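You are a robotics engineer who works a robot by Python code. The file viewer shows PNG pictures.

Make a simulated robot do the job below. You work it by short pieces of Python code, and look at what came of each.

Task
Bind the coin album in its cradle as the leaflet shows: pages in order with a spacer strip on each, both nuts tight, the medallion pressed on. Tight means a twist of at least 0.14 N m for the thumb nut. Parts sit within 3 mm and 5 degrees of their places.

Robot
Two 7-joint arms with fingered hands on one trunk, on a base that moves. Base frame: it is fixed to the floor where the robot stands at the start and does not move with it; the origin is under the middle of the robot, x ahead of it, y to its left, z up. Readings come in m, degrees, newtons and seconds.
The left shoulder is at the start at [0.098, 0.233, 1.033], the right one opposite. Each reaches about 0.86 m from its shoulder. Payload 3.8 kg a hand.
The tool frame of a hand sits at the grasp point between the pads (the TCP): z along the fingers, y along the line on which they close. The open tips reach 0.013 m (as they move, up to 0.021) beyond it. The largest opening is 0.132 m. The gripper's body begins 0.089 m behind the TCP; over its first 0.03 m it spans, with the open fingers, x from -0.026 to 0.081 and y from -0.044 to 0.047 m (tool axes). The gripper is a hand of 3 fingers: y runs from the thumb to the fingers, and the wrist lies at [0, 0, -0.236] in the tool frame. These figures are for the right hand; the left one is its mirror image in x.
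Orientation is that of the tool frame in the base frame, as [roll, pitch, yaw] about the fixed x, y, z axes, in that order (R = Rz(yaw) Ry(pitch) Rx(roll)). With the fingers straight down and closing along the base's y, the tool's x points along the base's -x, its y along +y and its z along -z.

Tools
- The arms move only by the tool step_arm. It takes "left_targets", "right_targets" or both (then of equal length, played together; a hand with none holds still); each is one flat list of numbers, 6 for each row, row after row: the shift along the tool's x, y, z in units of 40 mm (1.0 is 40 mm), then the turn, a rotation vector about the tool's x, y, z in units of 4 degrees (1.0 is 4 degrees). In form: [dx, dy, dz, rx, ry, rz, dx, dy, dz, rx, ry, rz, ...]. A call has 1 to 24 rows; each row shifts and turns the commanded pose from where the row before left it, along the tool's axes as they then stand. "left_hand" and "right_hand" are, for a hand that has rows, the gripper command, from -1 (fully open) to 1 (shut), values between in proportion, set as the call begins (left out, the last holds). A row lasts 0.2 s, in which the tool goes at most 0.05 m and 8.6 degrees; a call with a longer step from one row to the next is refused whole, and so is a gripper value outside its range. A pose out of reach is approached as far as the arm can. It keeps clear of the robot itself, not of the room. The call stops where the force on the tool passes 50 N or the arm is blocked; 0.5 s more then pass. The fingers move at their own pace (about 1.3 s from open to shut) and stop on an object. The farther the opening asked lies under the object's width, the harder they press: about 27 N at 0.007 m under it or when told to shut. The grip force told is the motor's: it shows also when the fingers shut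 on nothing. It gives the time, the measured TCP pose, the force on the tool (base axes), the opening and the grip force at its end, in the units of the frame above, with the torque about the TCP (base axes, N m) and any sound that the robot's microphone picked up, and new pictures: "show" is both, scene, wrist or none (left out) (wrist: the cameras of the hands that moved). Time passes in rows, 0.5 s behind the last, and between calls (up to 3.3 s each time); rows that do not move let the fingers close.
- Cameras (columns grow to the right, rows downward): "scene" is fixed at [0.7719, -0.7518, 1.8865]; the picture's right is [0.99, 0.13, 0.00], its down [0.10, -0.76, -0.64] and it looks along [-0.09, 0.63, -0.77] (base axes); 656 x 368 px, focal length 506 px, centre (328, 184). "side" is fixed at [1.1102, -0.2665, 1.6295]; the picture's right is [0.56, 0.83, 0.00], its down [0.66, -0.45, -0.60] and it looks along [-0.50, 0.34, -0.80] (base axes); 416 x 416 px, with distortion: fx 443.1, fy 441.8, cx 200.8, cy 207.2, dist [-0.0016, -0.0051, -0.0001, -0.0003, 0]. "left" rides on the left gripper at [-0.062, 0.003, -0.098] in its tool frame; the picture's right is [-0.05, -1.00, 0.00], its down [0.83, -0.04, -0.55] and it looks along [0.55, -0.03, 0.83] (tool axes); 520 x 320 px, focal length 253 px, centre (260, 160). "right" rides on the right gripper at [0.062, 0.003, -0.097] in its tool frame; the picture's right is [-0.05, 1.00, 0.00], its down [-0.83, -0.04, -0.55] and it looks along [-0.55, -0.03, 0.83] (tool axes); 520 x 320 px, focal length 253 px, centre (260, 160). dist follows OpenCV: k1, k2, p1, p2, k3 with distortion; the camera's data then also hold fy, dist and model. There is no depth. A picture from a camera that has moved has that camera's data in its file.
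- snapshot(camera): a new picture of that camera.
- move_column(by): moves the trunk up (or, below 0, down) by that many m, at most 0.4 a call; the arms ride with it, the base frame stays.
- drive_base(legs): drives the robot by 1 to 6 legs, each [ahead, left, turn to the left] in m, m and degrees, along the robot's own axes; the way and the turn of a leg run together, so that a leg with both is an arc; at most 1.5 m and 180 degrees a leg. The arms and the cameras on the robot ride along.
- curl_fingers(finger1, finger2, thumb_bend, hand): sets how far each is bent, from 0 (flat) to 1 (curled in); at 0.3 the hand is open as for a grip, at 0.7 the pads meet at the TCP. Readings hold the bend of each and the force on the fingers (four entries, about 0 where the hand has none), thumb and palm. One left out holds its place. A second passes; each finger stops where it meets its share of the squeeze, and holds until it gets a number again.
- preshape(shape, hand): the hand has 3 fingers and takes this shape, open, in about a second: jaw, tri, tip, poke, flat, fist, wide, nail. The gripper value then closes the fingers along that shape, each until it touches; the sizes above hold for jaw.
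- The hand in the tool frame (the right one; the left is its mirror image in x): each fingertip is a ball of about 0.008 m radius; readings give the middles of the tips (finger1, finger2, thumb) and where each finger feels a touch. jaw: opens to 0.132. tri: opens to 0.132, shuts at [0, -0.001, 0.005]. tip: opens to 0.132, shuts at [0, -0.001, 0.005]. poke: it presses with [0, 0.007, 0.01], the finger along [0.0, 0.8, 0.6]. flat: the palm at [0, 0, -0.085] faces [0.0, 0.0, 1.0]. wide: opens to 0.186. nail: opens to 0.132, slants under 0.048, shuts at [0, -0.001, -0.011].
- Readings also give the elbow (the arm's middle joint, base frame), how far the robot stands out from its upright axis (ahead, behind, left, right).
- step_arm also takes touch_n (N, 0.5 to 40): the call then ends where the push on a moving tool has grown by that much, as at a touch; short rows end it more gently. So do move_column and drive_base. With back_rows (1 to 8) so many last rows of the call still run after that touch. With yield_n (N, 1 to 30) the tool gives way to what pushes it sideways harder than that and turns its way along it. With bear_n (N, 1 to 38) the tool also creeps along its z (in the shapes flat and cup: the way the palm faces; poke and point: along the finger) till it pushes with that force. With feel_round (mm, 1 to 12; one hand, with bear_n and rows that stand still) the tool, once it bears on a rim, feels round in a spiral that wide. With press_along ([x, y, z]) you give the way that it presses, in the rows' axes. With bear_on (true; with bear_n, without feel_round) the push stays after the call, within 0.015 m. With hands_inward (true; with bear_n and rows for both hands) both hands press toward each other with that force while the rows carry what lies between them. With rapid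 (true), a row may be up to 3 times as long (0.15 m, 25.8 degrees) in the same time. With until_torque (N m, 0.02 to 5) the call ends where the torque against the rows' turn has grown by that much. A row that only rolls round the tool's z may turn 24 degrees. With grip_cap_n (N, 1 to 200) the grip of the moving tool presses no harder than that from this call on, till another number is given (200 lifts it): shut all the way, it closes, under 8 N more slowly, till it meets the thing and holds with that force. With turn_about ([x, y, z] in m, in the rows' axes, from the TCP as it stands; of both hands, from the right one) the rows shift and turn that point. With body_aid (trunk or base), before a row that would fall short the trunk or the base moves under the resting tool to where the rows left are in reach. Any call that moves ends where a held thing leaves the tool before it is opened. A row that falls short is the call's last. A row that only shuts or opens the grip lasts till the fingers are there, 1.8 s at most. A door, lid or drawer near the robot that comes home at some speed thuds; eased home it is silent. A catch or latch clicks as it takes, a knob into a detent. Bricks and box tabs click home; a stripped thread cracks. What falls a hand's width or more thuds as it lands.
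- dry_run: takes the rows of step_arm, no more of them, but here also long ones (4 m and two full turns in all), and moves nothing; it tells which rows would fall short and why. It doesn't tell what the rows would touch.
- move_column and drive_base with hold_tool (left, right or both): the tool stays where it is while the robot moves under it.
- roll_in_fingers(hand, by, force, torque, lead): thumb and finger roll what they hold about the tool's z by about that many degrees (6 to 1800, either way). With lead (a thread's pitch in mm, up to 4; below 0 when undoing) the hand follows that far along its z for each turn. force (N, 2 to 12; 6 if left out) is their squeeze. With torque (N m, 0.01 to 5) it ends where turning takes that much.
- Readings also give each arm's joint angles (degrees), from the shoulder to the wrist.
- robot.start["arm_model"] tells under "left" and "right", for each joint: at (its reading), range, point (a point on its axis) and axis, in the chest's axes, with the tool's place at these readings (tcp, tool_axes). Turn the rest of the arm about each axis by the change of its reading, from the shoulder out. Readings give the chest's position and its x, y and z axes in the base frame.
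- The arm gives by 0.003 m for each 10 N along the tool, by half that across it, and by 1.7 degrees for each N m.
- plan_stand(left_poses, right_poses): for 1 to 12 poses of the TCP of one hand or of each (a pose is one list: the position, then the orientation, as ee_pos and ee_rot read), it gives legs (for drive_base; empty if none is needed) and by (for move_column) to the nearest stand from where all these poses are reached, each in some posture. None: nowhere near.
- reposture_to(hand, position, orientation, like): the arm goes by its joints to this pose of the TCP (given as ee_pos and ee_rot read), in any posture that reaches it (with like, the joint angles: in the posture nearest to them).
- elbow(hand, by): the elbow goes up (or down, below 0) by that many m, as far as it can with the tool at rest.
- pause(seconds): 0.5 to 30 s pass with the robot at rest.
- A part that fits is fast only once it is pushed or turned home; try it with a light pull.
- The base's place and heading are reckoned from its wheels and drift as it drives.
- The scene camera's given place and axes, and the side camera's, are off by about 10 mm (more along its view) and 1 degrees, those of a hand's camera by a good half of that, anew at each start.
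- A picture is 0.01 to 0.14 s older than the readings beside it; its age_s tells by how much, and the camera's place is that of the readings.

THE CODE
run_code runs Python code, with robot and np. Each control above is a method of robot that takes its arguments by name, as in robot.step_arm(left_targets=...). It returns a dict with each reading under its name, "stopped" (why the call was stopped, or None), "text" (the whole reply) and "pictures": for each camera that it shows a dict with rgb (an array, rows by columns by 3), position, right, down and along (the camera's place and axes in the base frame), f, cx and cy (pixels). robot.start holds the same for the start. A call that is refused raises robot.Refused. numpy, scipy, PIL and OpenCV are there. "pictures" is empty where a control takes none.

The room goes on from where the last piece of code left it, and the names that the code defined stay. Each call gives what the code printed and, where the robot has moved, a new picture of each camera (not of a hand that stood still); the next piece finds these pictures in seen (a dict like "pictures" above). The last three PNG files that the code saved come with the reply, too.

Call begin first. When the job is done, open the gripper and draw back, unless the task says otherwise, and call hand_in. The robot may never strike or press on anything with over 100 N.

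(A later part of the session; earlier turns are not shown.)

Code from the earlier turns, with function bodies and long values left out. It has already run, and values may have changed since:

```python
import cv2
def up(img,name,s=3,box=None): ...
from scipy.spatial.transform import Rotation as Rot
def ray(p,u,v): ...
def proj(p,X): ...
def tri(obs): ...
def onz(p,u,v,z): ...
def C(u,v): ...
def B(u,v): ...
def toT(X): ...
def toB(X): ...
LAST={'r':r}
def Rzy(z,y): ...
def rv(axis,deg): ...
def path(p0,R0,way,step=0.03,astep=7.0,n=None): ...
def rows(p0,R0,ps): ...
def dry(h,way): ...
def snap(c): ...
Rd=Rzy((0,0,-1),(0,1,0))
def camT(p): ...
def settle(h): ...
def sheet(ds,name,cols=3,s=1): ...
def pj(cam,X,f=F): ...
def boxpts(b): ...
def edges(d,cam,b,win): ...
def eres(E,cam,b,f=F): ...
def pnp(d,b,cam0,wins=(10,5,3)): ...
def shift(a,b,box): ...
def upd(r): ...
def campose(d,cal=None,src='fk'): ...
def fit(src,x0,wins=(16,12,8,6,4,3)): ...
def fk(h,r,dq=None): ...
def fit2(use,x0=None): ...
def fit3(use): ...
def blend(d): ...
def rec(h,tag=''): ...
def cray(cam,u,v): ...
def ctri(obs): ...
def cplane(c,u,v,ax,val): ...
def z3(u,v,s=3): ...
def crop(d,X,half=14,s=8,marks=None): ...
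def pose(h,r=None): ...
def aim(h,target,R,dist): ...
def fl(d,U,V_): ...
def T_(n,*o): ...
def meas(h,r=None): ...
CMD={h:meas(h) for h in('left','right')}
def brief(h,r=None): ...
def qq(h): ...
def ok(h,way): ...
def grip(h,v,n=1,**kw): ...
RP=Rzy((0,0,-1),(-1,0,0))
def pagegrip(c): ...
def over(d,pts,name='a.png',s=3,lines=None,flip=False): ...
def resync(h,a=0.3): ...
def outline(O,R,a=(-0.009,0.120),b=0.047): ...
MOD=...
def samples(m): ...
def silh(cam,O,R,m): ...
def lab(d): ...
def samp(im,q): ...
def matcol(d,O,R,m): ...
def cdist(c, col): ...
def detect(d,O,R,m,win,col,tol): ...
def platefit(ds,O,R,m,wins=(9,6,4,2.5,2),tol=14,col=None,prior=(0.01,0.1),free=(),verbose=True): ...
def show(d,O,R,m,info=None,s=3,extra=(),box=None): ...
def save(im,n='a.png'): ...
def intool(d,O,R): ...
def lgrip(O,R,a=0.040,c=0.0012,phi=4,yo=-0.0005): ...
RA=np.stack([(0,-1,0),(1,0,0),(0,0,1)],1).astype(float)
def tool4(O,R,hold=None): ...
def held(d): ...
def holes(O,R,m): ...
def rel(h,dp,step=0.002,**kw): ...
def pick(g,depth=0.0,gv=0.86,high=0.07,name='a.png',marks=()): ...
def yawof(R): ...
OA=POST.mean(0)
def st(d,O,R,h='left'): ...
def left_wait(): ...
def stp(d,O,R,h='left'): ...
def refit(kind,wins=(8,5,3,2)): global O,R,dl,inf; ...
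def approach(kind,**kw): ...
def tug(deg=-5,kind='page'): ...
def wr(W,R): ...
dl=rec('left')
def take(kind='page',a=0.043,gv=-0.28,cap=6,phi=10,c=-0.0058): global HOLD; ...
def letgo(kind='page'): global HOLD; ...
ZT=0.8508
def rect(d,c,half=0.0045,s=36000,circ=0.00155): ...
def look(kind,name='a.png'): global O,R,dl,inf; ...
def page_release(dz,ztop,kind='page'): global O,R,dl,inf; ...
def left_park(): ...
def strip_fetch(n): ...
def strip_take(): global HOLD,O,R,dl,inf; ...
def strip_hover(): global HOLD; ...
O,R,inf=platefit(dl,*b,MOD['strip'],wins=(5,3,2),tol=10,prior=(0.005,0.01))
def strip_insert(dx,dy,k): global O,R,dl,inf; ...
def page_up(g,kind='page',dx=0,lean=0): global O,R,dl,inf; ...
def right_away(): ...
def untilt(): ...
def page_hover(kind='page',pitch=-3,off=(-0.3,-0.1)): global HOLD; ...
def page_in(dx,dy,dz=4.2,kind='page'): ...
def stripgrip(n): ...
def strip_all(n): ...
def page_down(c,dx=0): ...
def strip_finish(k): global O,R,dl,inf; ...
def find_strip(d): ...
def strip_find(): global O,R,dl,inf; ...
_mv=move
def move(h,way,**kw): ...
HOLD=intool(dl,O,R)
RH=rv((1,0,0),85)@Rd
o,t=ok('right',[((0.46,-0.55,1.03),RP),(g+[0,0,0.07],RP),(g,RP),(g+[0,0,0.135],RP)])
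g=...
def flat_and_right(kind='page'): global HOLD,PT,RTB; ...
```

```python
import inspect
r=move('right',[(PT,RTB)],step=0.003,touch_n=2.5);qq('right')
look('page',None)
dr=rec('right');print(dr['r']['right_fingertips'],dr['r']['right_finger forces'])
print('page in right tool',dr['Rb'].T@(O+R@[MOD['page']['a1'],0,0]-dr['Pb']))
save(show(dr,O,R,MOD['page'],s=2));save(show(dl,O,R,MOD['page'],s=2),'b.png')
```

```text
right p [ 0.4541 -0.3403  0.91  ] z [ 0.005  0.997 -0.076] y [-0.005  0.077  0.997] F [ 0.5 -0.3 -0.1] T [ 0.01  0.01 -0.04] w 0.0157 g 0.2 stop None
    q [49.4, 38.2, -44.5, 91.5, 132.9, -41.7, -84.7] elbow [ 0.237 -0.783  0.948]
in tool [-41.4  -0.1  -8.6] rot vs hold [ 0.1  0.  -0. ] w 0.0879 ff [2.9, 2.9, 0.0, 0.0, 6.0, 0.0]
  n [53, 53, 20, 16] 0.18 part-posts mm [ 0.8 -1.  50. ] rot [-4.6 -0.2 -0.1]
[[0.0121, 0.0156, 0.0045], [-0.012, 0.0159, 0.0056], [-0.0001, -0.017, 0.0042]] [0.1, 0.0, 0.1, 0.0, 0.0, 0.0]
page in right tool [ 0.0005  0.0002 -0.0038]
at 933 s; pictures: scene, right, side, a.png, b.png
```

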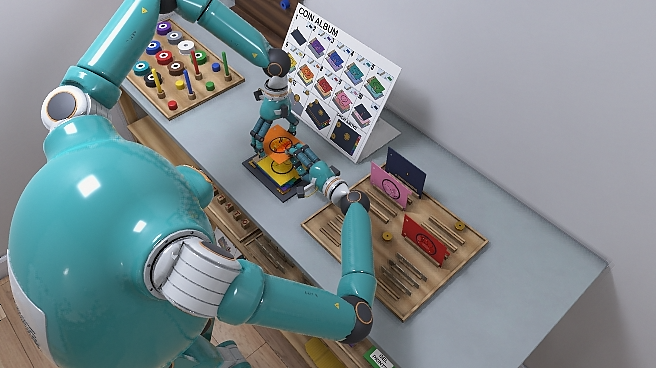

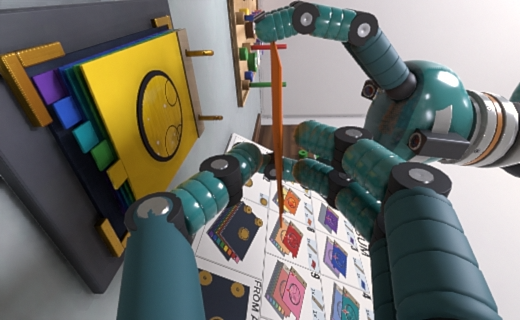

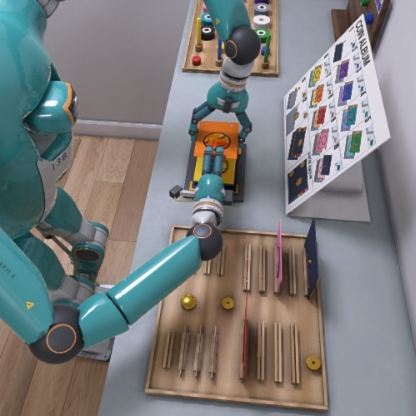

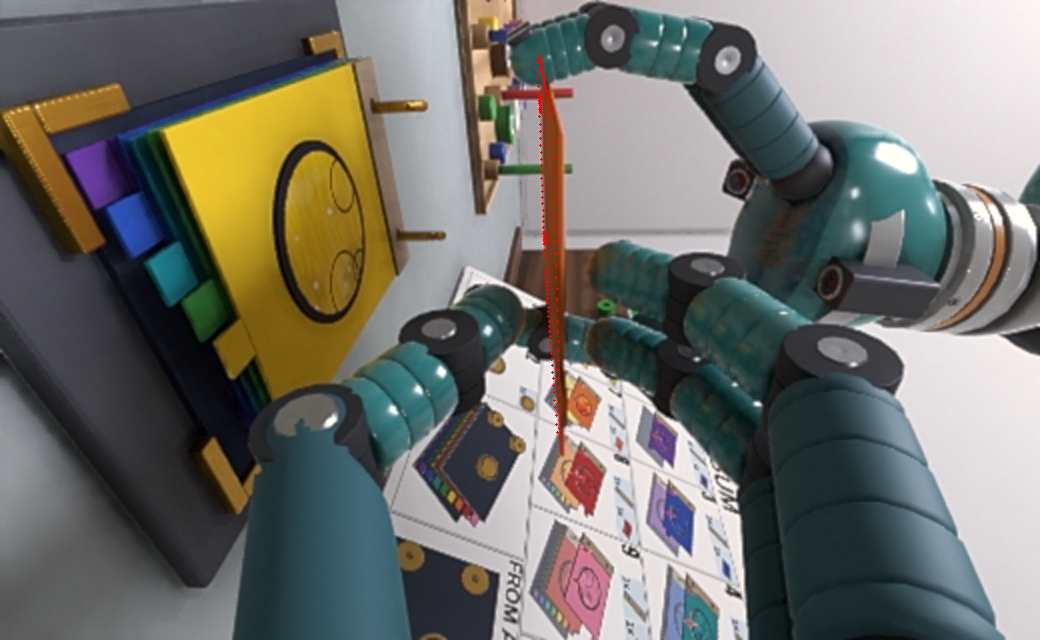

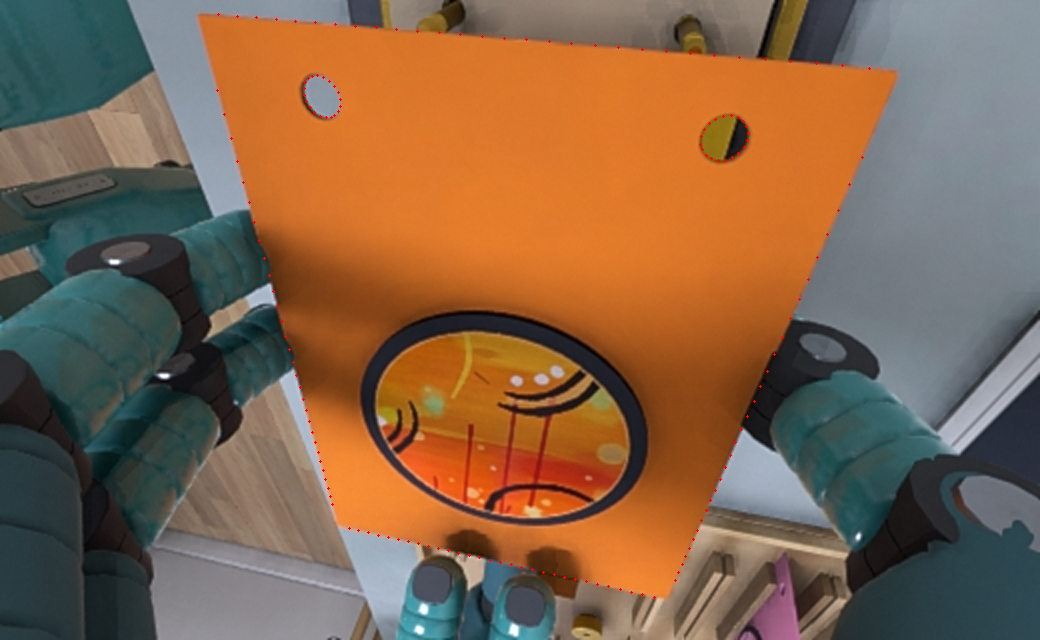

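```python
r=grip('right',1.0,3,grip_cap_n=20);brief('right');print(r['right_fingertips'],r['right_finger forces'],r.get('right_touch'))
look('page',None);brief('left')
dr=rec('right')
print('page in right tool',dr['Rb'].T@(O+R@[MOD['page']['a1'],0,0]-dr['Pb']))
save(show(dr,O,R,MOD['page'],s=2));save(show(dl,O,R,MOD['page'],s=2),'b.png')
```

```text
right p [ 0.4541 -0.3401  0.9101] z [ 0.005  0.997 -0.075] y [-0.005  0.075  0.997] F [-0.4  2.  -0.3] T [ 0.02 -0.04  0.04] w 0.0001 g 19.6 stop None
[[0.0122, 0.0062, 0.004], [-0.0112, 0.0061, 0.0044], [0.0008, -0.0073, 0.0033]] [8.0, 9.7, 0.0, 0.0, 17.4, 0.0] [[0.0113, 0.0013, 0.0041], [-0.0108, 0.0014, 0.0042], [0.0009, -0.0001, 0.0031]]
in tool [-41.   -0.1  -8.8] rot vs hold [-0.3 -0.6 -0.1] w 0.0879 ff [3.0, 3.0, 0.1, 0.0, 6.1, 0.0]
  n [53, 46, 20, 17] 0.17 part-posts mm [ 0.9 -1.9 50.5] rot [-4.   0.2 -0.2]
left p [ 0.452  -0.2671  0.8974] z [-0.184 -0.104 -0.977] y [-0.983  0.021  0.183] F [ 0.2 -1.7  0. ] T [0.03 0.01 0.  ] w 0.0879 g 6.3 stop None
page in right tool [ 0.0006 -0.0008 -0.0049]
at 935 s; pictures: scene, right, side, a.png, b.png
```

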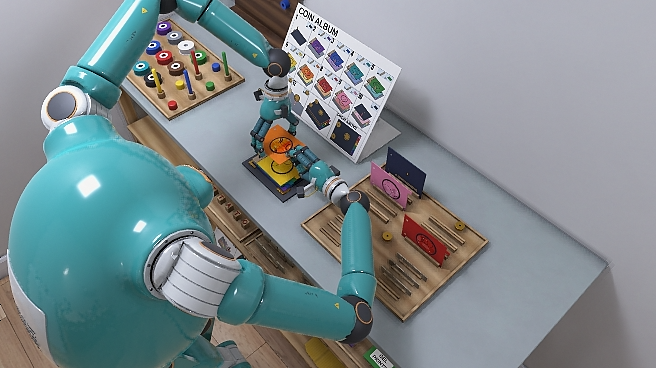

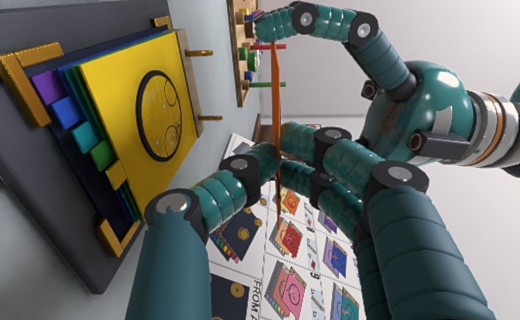

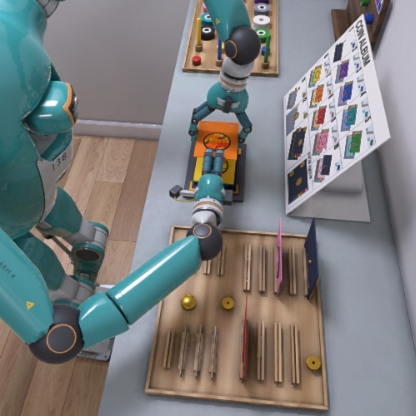

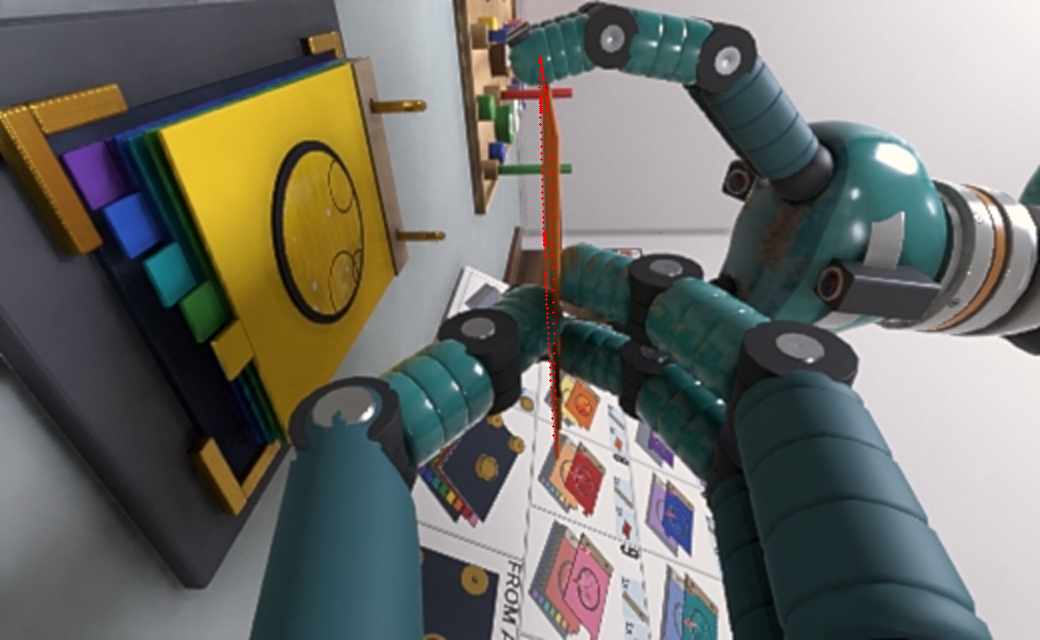

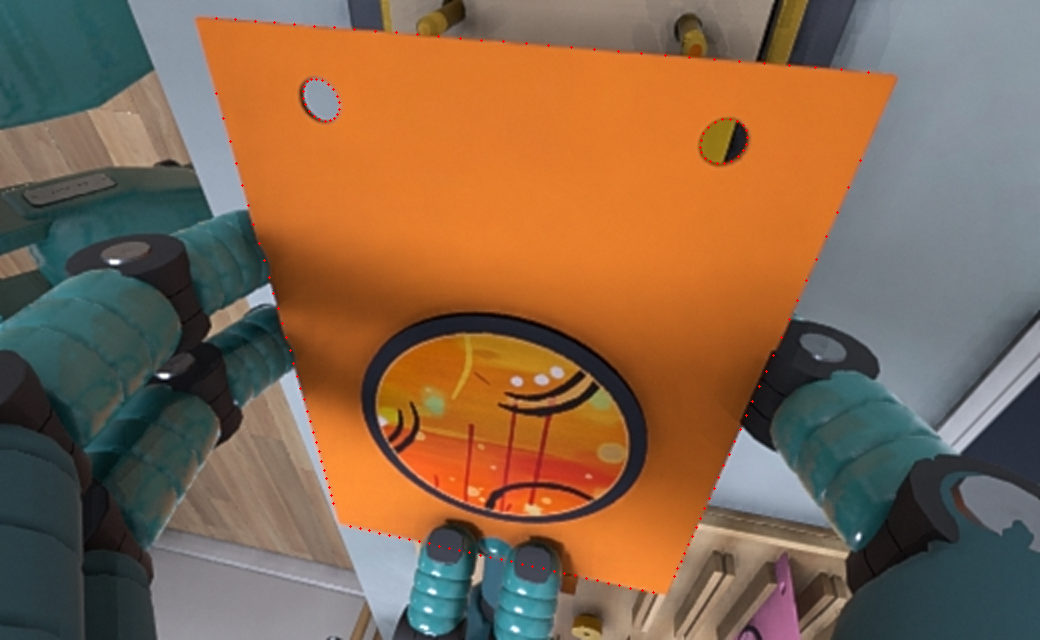

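```python
def heldR():
    P,Rt=meas('right');return P+Rt@HOLDR[0],Rt@HOLDR[1]
def setR():
    global HOLDR
    P,Rt=meas('right');HOLDR=(Rt.T@(O-P),Rt.T@R)
def lookR(kind,name='a.png',wins=(8,6,4,2.5,2),tol=14):
    global dl,O,R,inf
    dl=rec('left');O,R,inf=platefit(dl,*heldR(),MOD[kind],verbose=False,wins=wins,tol=tol,prior=(0.01,0.1))
    P,Rt=meas('right');o=(Rt.T@(O-P),Rt.T@R)
    print('t',dl['r']['clock'],'inR',(o[0]*1000).round(1),'rot vs hold',np.degrees(Rot.from_matrix(o[1]@HOLDR[1].T).as_rotvec()).round(1),'ff',dl['r']['right_finger forces'])
    print('  n',inf['n'],round(inf['med'],2),'part-posts mm',((O-OA)*1000).round(1),'rot',np.degrees(Rot.from_matrix(R@RA.T).as_rotvec()).round(1))
    H=holes(O,R,MOD[kind]);ims=[rect(dl,np.r_[H[i][:2],ZT]) for i in(0,1)]
    if name:sheet(ims,name,2)
    return ims
setR()
grip('left',-0.55,4);lookR('page',None,wins=(20,14,10,6,4,2.5,2));setR()
upd(robot.pause(seconds=1.5));lookR('page',None);setR()
save(show(dl,O,R,MOD['page'],s=2),'b.png');brief('left');print(LAST['r']['left_fingertips'],LAST['r']['left_finger forces'])
dr=rec('right');save(show(dr,O,R,MOD['page'],s=2))
```

```text
t 936.3 inR [  1.4 -10.5 114.7] rot vs hold [5.2 0.1 0.5] ff [8.5, 8.8, 0.1, 0.1, 17.6, 0.0]
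  n [60, 47, 20, 11] 0.14 part-posts mm [ 1.  -3.2 40.1] rot [-9.3  0.6 -0.2]
t 937.8 inR [  1.  -11.  114.5] rot vs hold [ 0. -0.  0.] ff [8.6, 8.9, 0.0, 0.1, 17.6, 0.0]
  n [60, 47, 20, 11] 0.16 part-posts mm [ 0.8 -3.1 39.9] rot [-9.3  0.6 -0.2]
left p [ 0.4521 -0.2664  0.8974] z [-0.184 -0.104 -0.977] y [-0.983  0.02   0.183] F [ 0.6  0.5 -0.4] T [-0.01 -0.03  0.03] w 0.1014 g 0.0 stop None
[[-0.0122, 0.0594, 0.0054], [0.0125, 0.059, 0.0052], [-0.0005, -0.0599, 0.0042]] [0.1, 0.0, 0.0, 0.0, 0.0, 0.0]
at 938 s; pictures: scene, left, side, b.png, a.png
```

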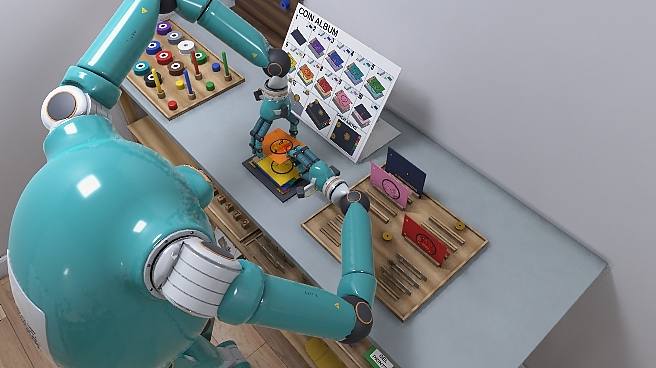

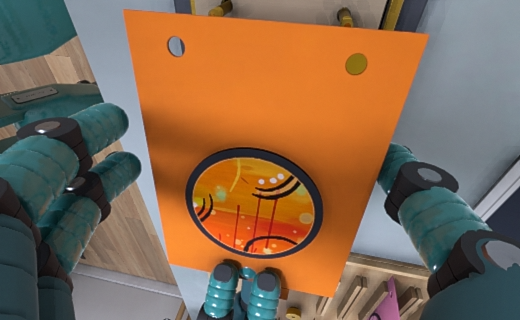

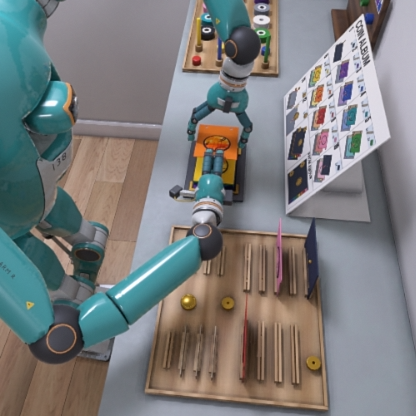

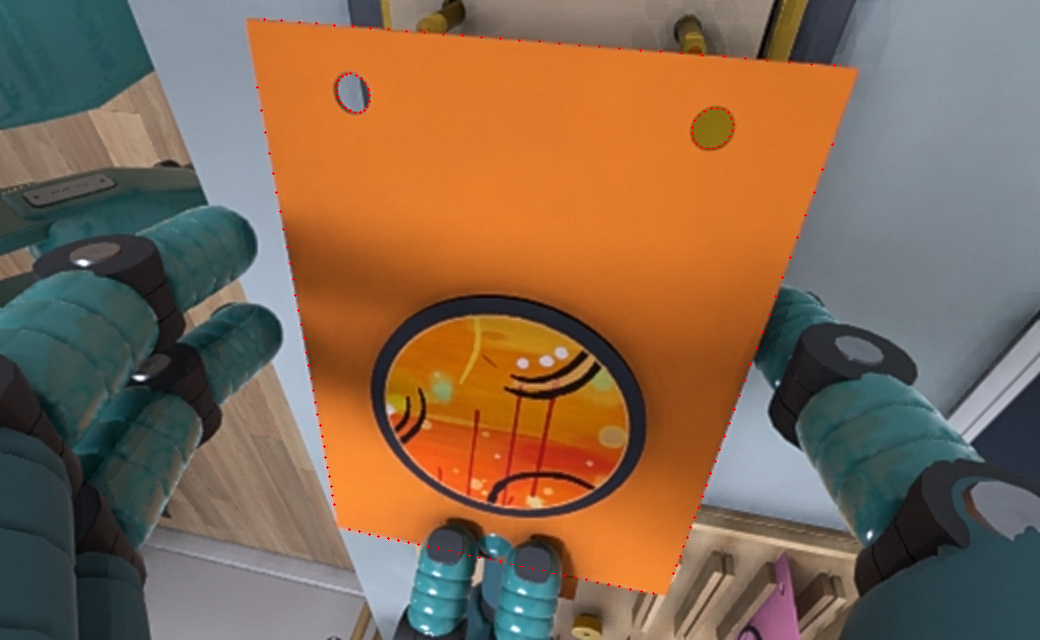

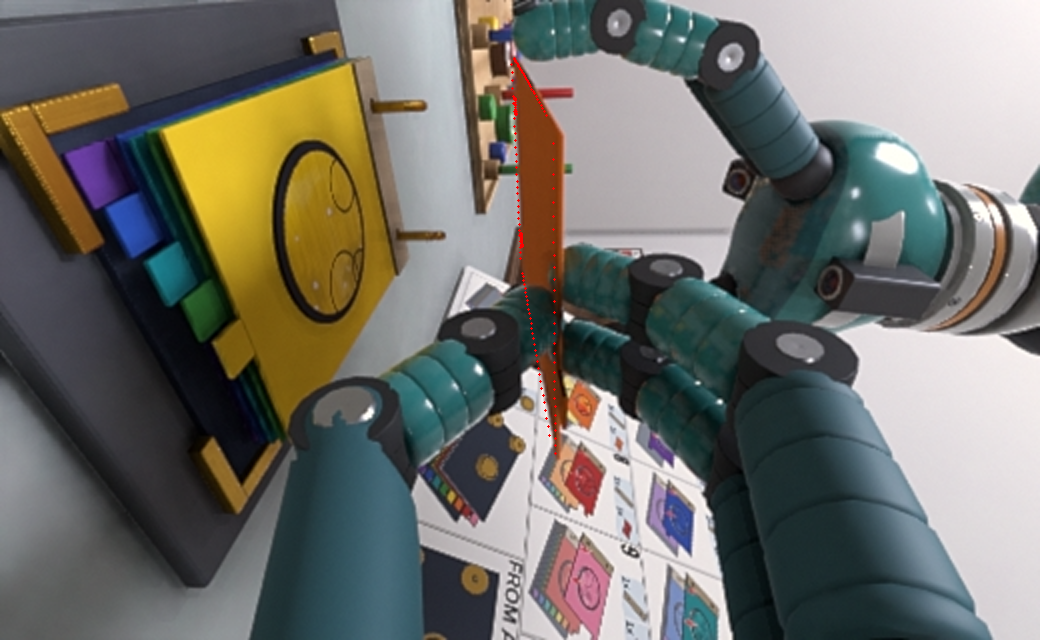

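```python
def toolR(O_,R_):
    o,r_=HOLDR;Rt=R_@r_.T;return O_-Rt@o,Rt
grip('left',-1,2)
LCAM=(CMD['left'][0]+[0,0.004,-0.034],CMD['left'][1])
Rp=rv((1,0,0),-10)@RA
move('right',[toolR(OA+[0,0,0.025],Rp)],step=0.006,astep=2,quiet=True,touch_n=3)
move('left',[LCAM],step=0.008,quiet=True,touch_n=3);brief('left')
lookR('page',None);setR()
move('right',[toolR(OA+[0,0,0.011],Rp)],step=0.004,quiet=True,touch_n=3,sync=0.5);brief('right')
lookR('page',None);setR()
move('right',[toolR(OA+[-0.0002,0,0.004],Rp)],step=0.003,quiet=True,touch_n=3,sync=0);brief('right');qq('right')
lookR('page');save(show(dl,O,R,MOD['page'],s=2),'b.png')
```

```text
left p [ 0.4539 -0.2622  0.8641] z [-0.184 -0.105 -0.977] y [-0.983  0.021  0.183] F [-0.3 -0.5  0.1] T [-0.03 -0.01 -0.01] w 0.1314 g 0.1 stop None
t 941.8 inR [ -0.9 -14.8 114.2] rot vs hold [ 2.1 -0.6  1. ] ff [8.1, 9.4, 0.0, 0.0, 17.8, 0.0]
  n [57, 38, 20, 13] 0.11 part-posts mm [ 2.5 -0.7 21.5] rot [-12.1   1.   -0.9]
right p [ 0.4535 -0.337   0.8839] z [-0.01   0.999 -0.053] y [-0.031  0.053  0.998] F [0.7 0.9 0.1] T [-0.03  0.03  0.01] w 0.0 g 19.9 stop None
t 943.0 inR [ -0.9 -15.  114.3] rot vs hold [-0.2 -0.  -0.1] ff [8.4, 9.3, 0.0, 0.0, 17.9, 0.0]
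  n [60, 46, 15, 20] 0.1 part-posts mm [ 0.8  0.1 12.1] rot [-9.9  0.1 -0. ]
right p [ 0.4533 -0.3372  0.8764] z [-0.01   0.998 -0.054] y [-0.03   0.054  0.998] F [-0.1  1.1 -0.2] T [-0.03  0.    0.04] w 0.0 g 20.4 stop None
    q [46.7, 33.4, -42.8, 84.7, 133.1, -46.6, -92.4] elbow [ 0.227 -0.763  0.923]
t 944.0 inR [ -0.6 -14.5 114. ] rot vs hold [-0.  -0.  -0.1] ff [8.4, 9.3, 0.0, 0.2, 17.9, 0.0]
  n [60, 46, 16, 20] 0.11 part-posts mm [ 0.3 -0.4  5. ] rot [-9.8  0.1 -0.1]
at 944 s; pictures: scene, right, left, side, a.png, b.png
```

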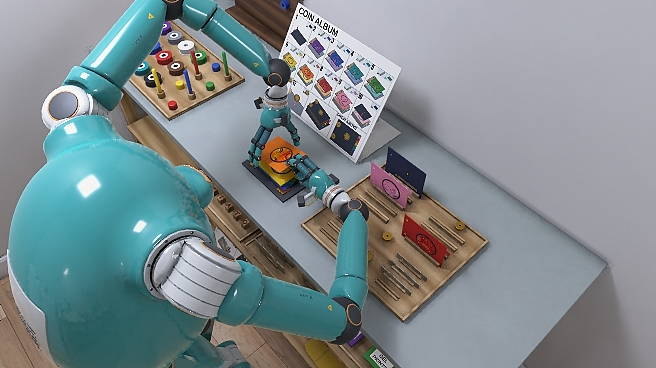

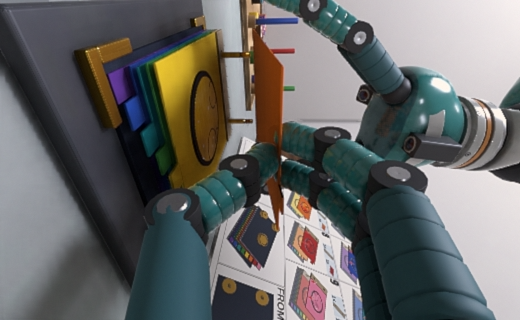

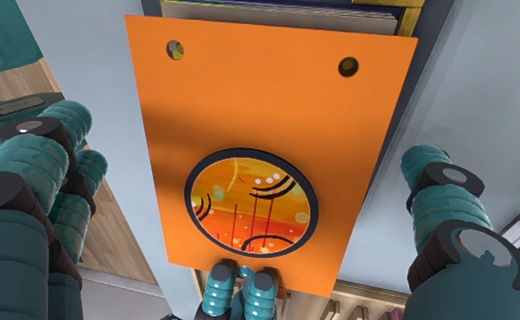

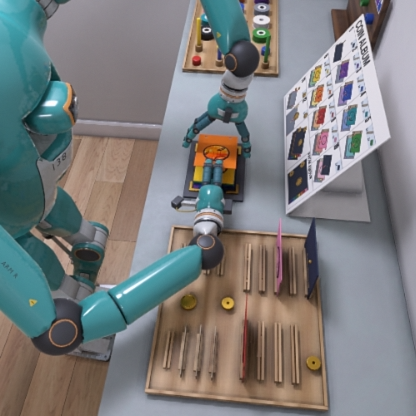

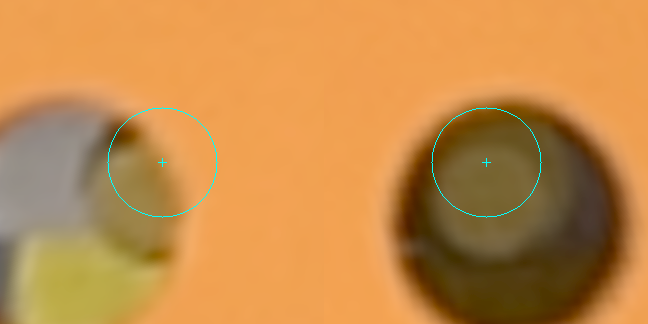

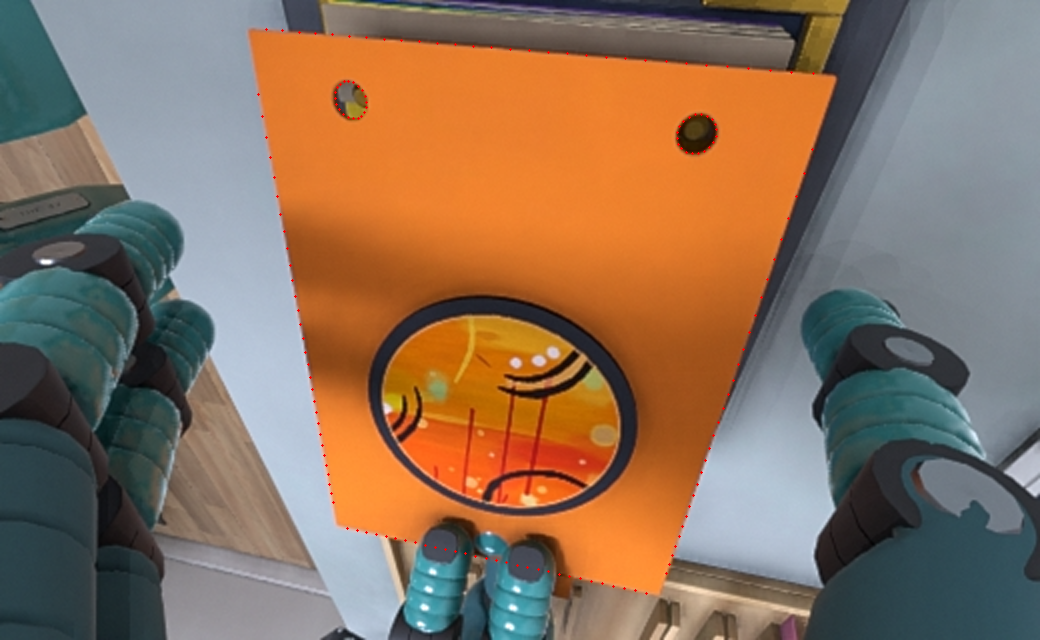

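```python
rel('right',(-0.3,-0.8,-2.8),quiet=True,touch_n=2.5);brief('right');lookR('page')
```

```text
right p [ 0.4525 -0.3382  0.8738] z [-0.01   0.998 -0.054] y [-0.029  0.054  0.998] F [-0.2 -0.  -0.3] T [-0.01  0.03  0.02] w 0.0 g 20.5 stop None
t 944.8 inR [ -0.7 -14.4 114.2] rot vs hold [-0.1 -0.  -0.1] ff [8.5, 9.3, 0.0, 0.0, 17.9, 0.0]
  n [60, 46, 14, 20] 0.1 part-posts mm [-0.4 -1.2  2.5] rot [-9.8  0.1 -0. ]
at 945 s; pictures: scene, side, a.png
```

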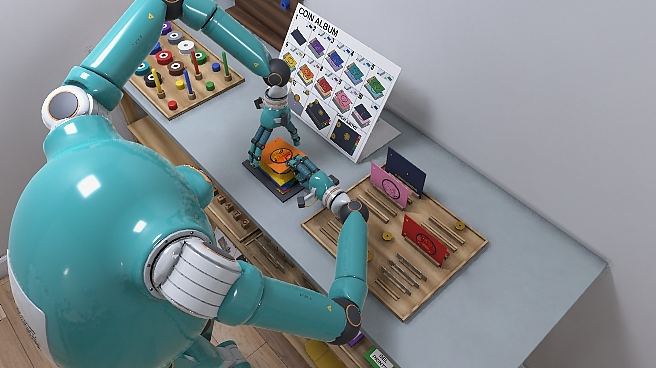

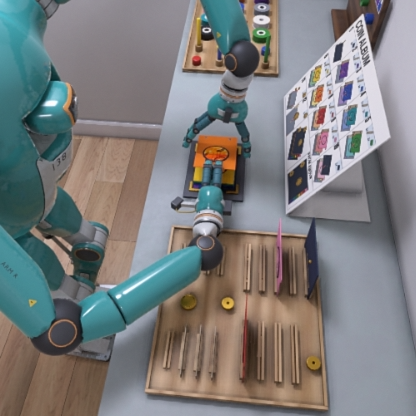

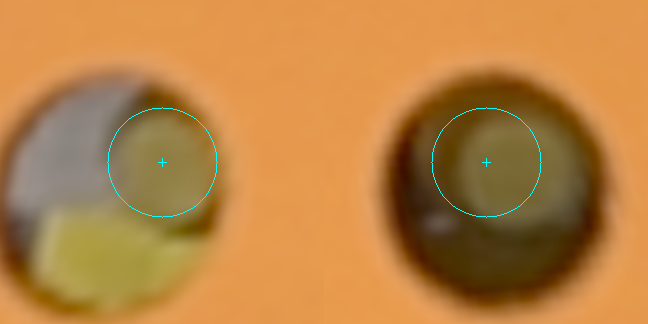

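```python
rel('right',(0.5,-0.2,-1.5),quiet=True,hold=0);r=rel('right',(0,0,-5),step=0.0012,touch_n=2.5);lookR('page');save(show(dl,O,R,MOD['page'],s=2),'b.png')
```

```text
right p [ 0.4531 -0.3388  0.8664] z [-0.01   0.998 -0.054] y [-0.03   0.054  0.998] F [0.5 0.8 0.4] T [-0.04 -0.   -0.01] w 0.0 g 20.0 stop None
t 946.7 inR [ -0.5 -13.9 114.6] rot vs hold [-0.  -0.1  0.1] ff [8.2, 9.4, 0.0, 0.0, 17.8, 0.0]
  n [60, 45, 12, 8] 0.1 part-posts mm [ 0.1 -1.4 -4.5] rot [-9.9  0.2 -0.2]
at 947 s; pictures: scene, right, side, a.png, b.png
```

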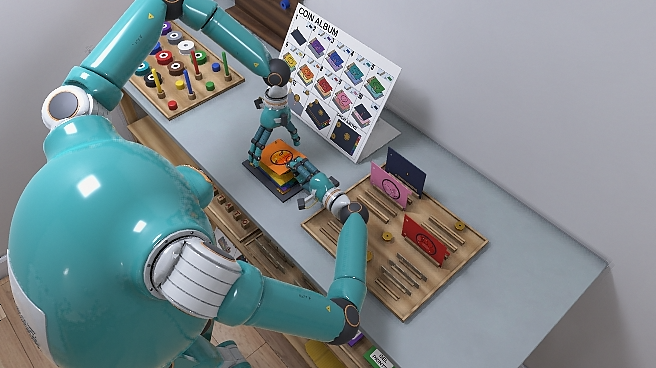

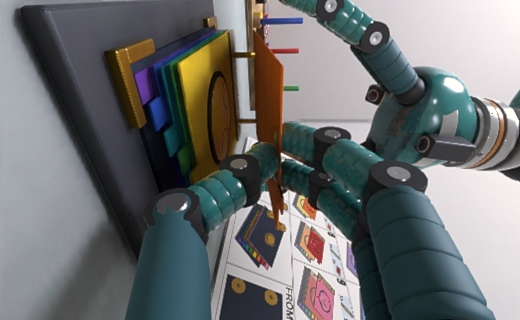

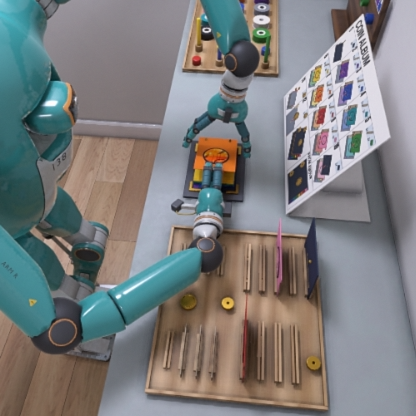

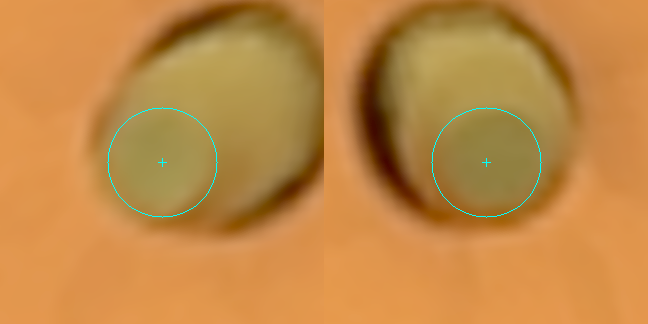

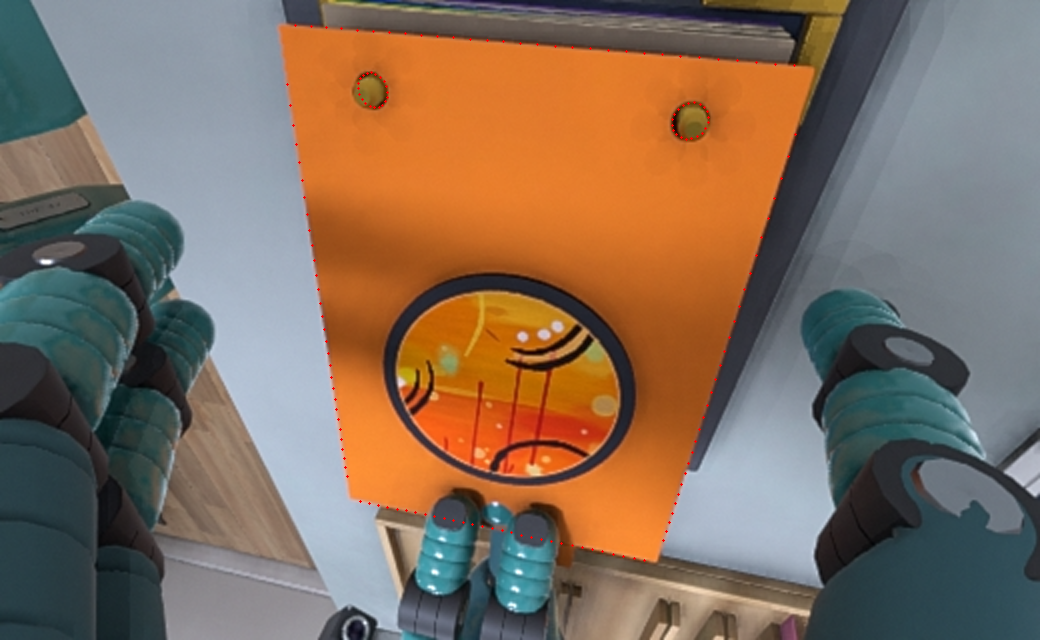

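```python
r=rel('right',(0,0,-5),step=0.002,touch_n=2.5);lookR('page',None)
if (O-OA)[2]<-0.007:
    grip('right',0.88,3);brief('right')
    dl=rec('left');im1=dl['rgb'].copy()
    P,Rt=CMD['right'];move('right',[(P+[0,-0.03,0.0],Rt)],step=0.003,touch_n=3)
    dl=rec('left');O,R,inf=platefit(dl,np.r_[OA[:2],0.8306],RA,MOD['page']);print('lies at',O,np.degrees(Rot.from_matrix(R@RA.T).as_rotvec()).round(1))
    sheet([im1,dl['rgb']],'a.png',2);dr=rec('right');save(cv2.resize(dr['rgb'],None,fx=2,fy=2,interpolation=cv2.INTER_CUBIC),'b.png')
```

```text
right p [ 0.4532 -0.3385  0.8607] z [-0.01   0.998 -0.054] y [-0.031  0.054  0.998] F [-0.1  0.3 -0.3] T [-0.03 -0.05  0.01] w 0.0 g 20.1 stop None
t 947.7 inR [ -1.2 -13.2 114.5] rot vs hold [-0.4 -0.5  0.1] ff [8.1, 9.4, 0.0, 0.0, 17.8, 0.0]
  n [60, 46, 12, 8] 0.11 part-posts mm [ 0.7 -1.2 -9.4] rot [-9.5  0.2 -0.5]
right p [ 0.4532 -0.3386  0.8607] z [-0.01   0.998 -0.054] y [-0.03   0.054  0.998] F [0.3 0.5 0.2] T [-0.   -0.04 -0.01] w 0.0096 g 0.1 stop None
right p [ 0.4531 -0.3687  0.86  ] z [-0.01   0.998 -0.054] y [-0.03   0.054  0.998] F [-0.5 -0.5 -1.3] T [ 0.01 -0.   -0.02] w 0.0079 g 0.1 stop None
fit med 0.18 inliers [58, 56, 10, 11] of 146 dO [ 0.5 -0.  -1.1] dR [-0.   0.4 -0.1] {}
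lies at [ 0.4528 -0.2242  0.8295] [ 0.4  0.  -0.1]
at 952 s; pictures: scene, right, side, a.png, b.png
```

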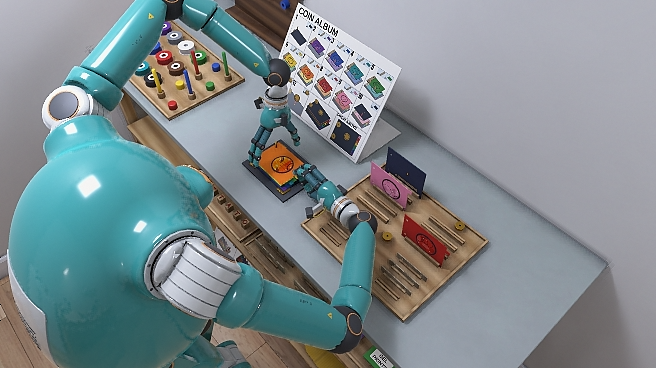

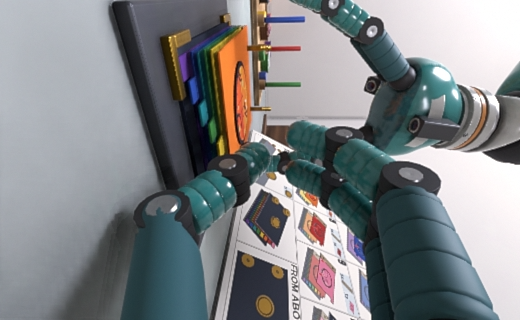

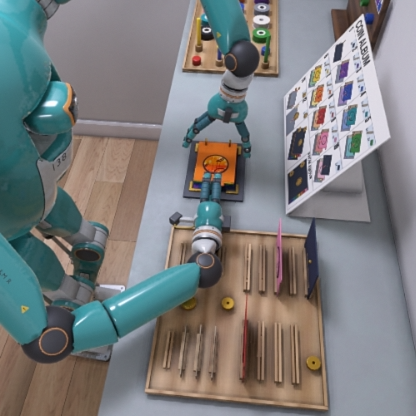

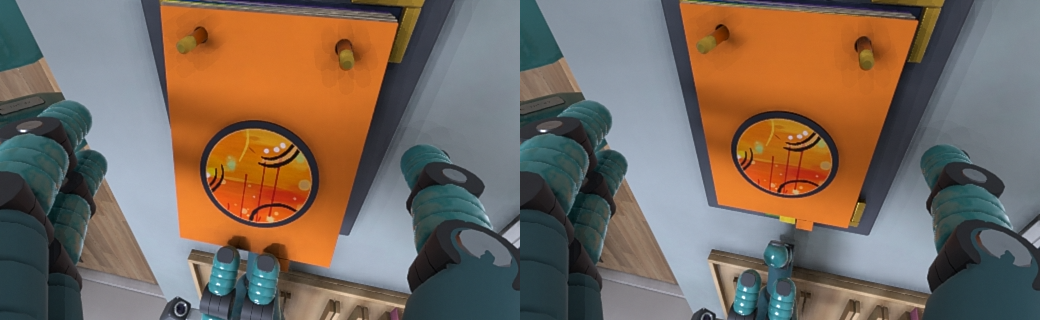

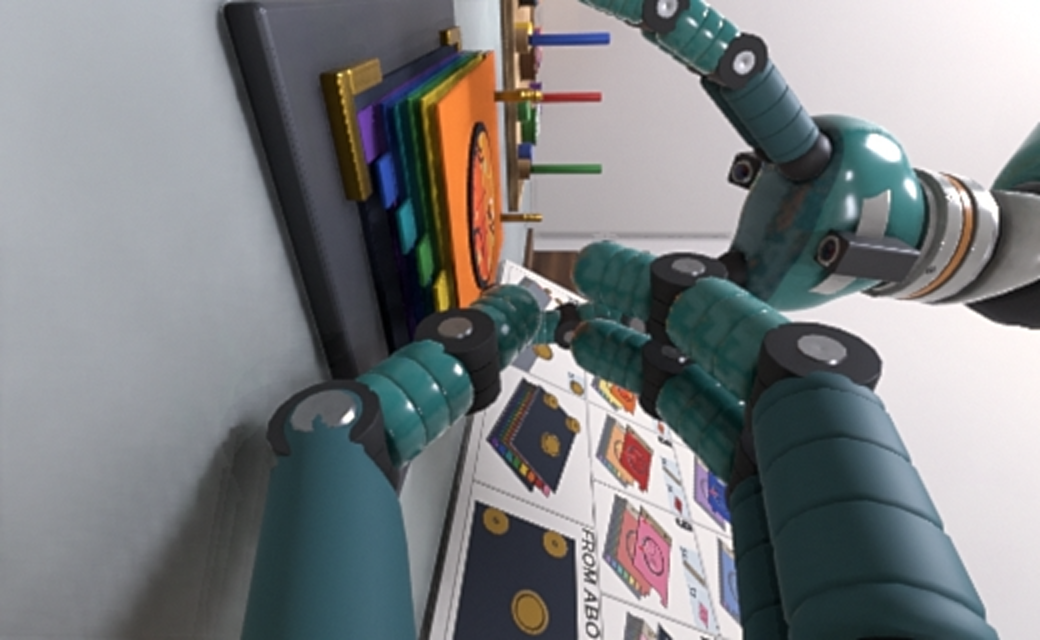

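```python
def both_clear():
    P,Rt=CMD['right'];move('right',[(P+[0,-0.01,0.05],Rt),((0.45,-0.46,0.98),rv((1,0,0),55)@Rd),((0.44,-0.55,1.04),rv((1,0,0),15)@Rd)],step=0.02,astep=5,quiet=True);qq('right')
    P,Rt=CMD['left'];move('left',[(P+[0,0.01,0.07],Rt)],step=0.015,quiet=True)
both_clear()
```

```text
q [97.7, 71.4, -62.2, 109.5, 109.4, -84.6, -28.5] elbow [ 0.271 -0.854  1.22 ]
at 957 s; pictures: scene, right, left, side
```

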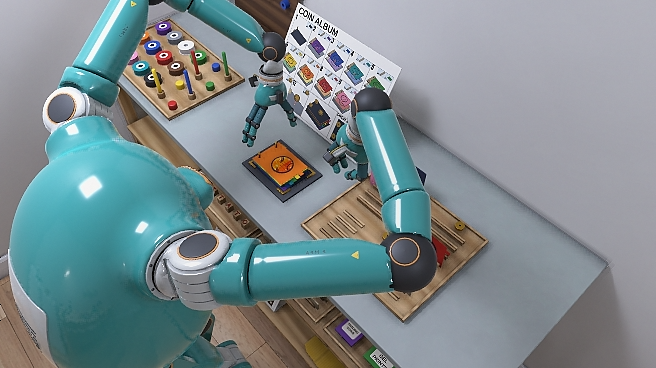

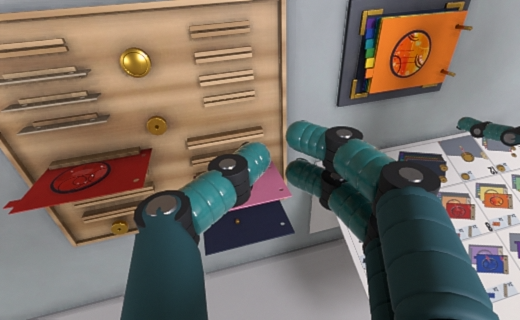

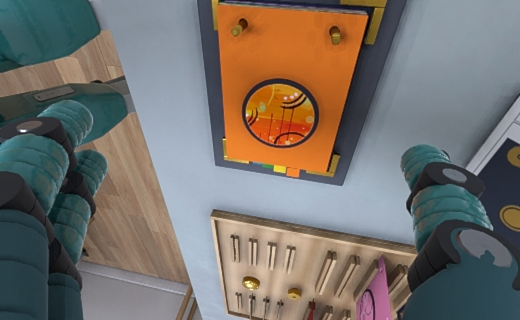

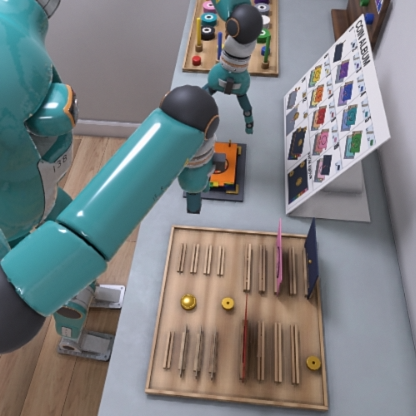

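```python
print(strip_all('R1'))
```

```text
right p [ 0.4315 -0.7448  0.8279] z [-0.001 -0.    -1.   ] y [-1.    -0.001  0.001] F [0.3 0.5 0.4] T [ 0.01 -0.03  0.02] w 0.0093 g 0.0 stop None
[[0.0124, 0.013, 0.0049], [-0.0117, 0.0132, 0.0046], [-0.0004, -0.0138, 0.0033]] [0.0, 0.1, 0.1, 0.0, 0.1, 0.0]
right p [ 0.4312 -0.7462  0.8273] z [-0.003 -0.    -1.   ] y [-1.    -0.001  0.003] F [-0.8  0.1 -0.8] T [0.   0.01 0.  ] w 0.0001 g 14.9 stop None
[[0.0115, 0.0077, 0.0046], [-0.0124, 0.007, 0.0045], [0.0005, -0.0075, 0.0035]] [7.1, 6.6, 0.1, 0.1, 12.7, 0.0]
right p [ 0.4497 -0.0747  0.8213] z [-0.     0.423 -0.906] y [-0.002  0.906  0.423] F [ 0.   0.1 -0.4] T [0.03 0.02 0.  ] w 0.0001 g 15.1 stop None
fit med 0.12 inliers [16, 59, 20, 20] of 116 dO [-0.   0.2  1.1] dR [ 0.2  0.  -0.1] {}
[ 0.4492 -0.0775  0.8021] 0.030746675936759966
left p [ 0.4495 -0.0768  0.7961] z [ 0.    -0.001 -1.   ] y [-0.001  1.    -0.001] F [ 0.7 -0.7  2.5] T [-0.01 -0.02  0.  ] w 0.0139 g 5.0 stop None
[[-0.0104, 0.0079, -0.0039], [0.0121, 0.0082, -0.0036], [-0.0006, -0.0118, -0.0038]] [1.9, 1.8, 0.1, 0.0, 3.8, 0.1] 0.0131
fit med 0.13 inliers [16, 45, 20, 18] of 103 dO [ 1.1 -0.3  0.5] dR [ 0.4  0.4 -0.3] {}
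hold [ 0.0003 -0.0021 -0.0049]
in tool [ 0.1 -2.1 -5.1] rot vs hold [-0.1 -0.1  0. ] w 0.0131 ff [1.8, 1.9, 0.0, 0.0, 3.9, 0.0]
  n [16, 42, 20, 12] 0.12 part-posts mm [-0.9  1.2  3.7] rot [-0.2 -0.  -0.2]
True
at 1011 s; pictures: scene, right, left, side, a.png
```

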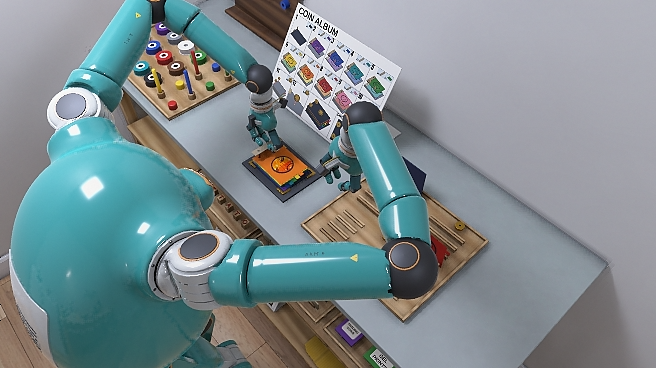

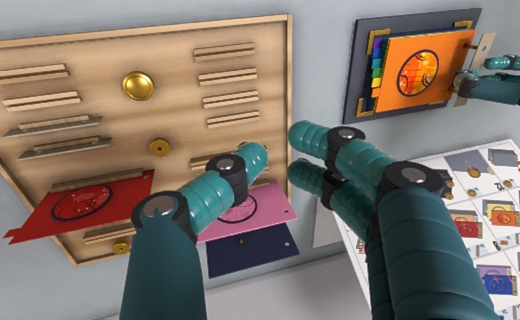

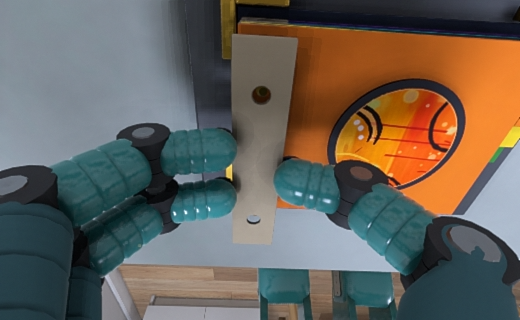

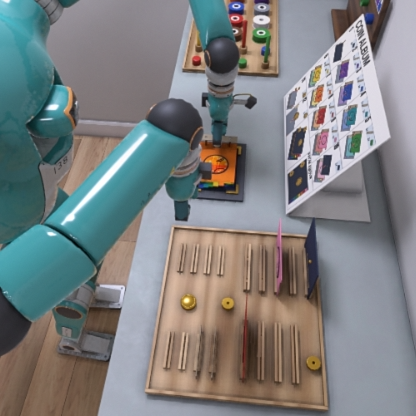

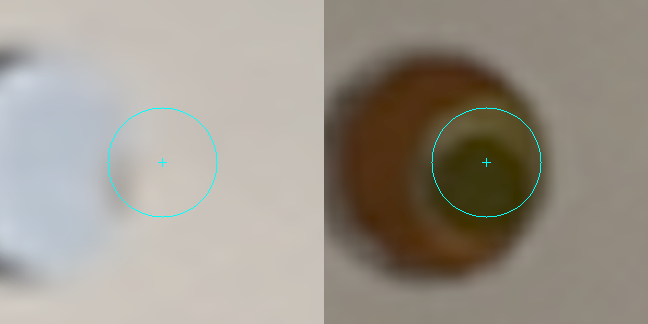

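```python
print(strip_insert(0.0,-0.55,6))
```

```text
in tool [ 0.1 -2.1 -5.3] rot vs hold [-0.1 -0.3  0. ] w 0.0131 ff [2.0, 1.9, 0.0, 0.1, 3.9, 0.1]
  n [16, 43, 12, 8] 0.15 part-posts mm [-1.3  0.9 -2.9] rot [-0.2 -0.2 -0.1]
left p [ 0.4508 -0.2205  0.8394] z [-0.013 -0.013 -1.   ] y [-0.002  1.    -0.013] F [-0.  -0.3  0.7] T [0.04 0.   0.04] w 0.013 g 5.4 stop stopped in row 3 (left hand): the force on the tool changed by as much as was asked; the commanded pose now lies on the row's line, as far along as the tool got
fit med 0.12 inliers [16, 54, 15, 16] of 112 dO [-0.  -1.  12.9] dR [ 1.4  0.  -0.6] {}
lies at [ 0.4511 -0.223   0.8461] expected 0.8332 [ 0.  -1.4 -0.6]
True
at 1018 s; pictures: scene, left, side, a.png
```

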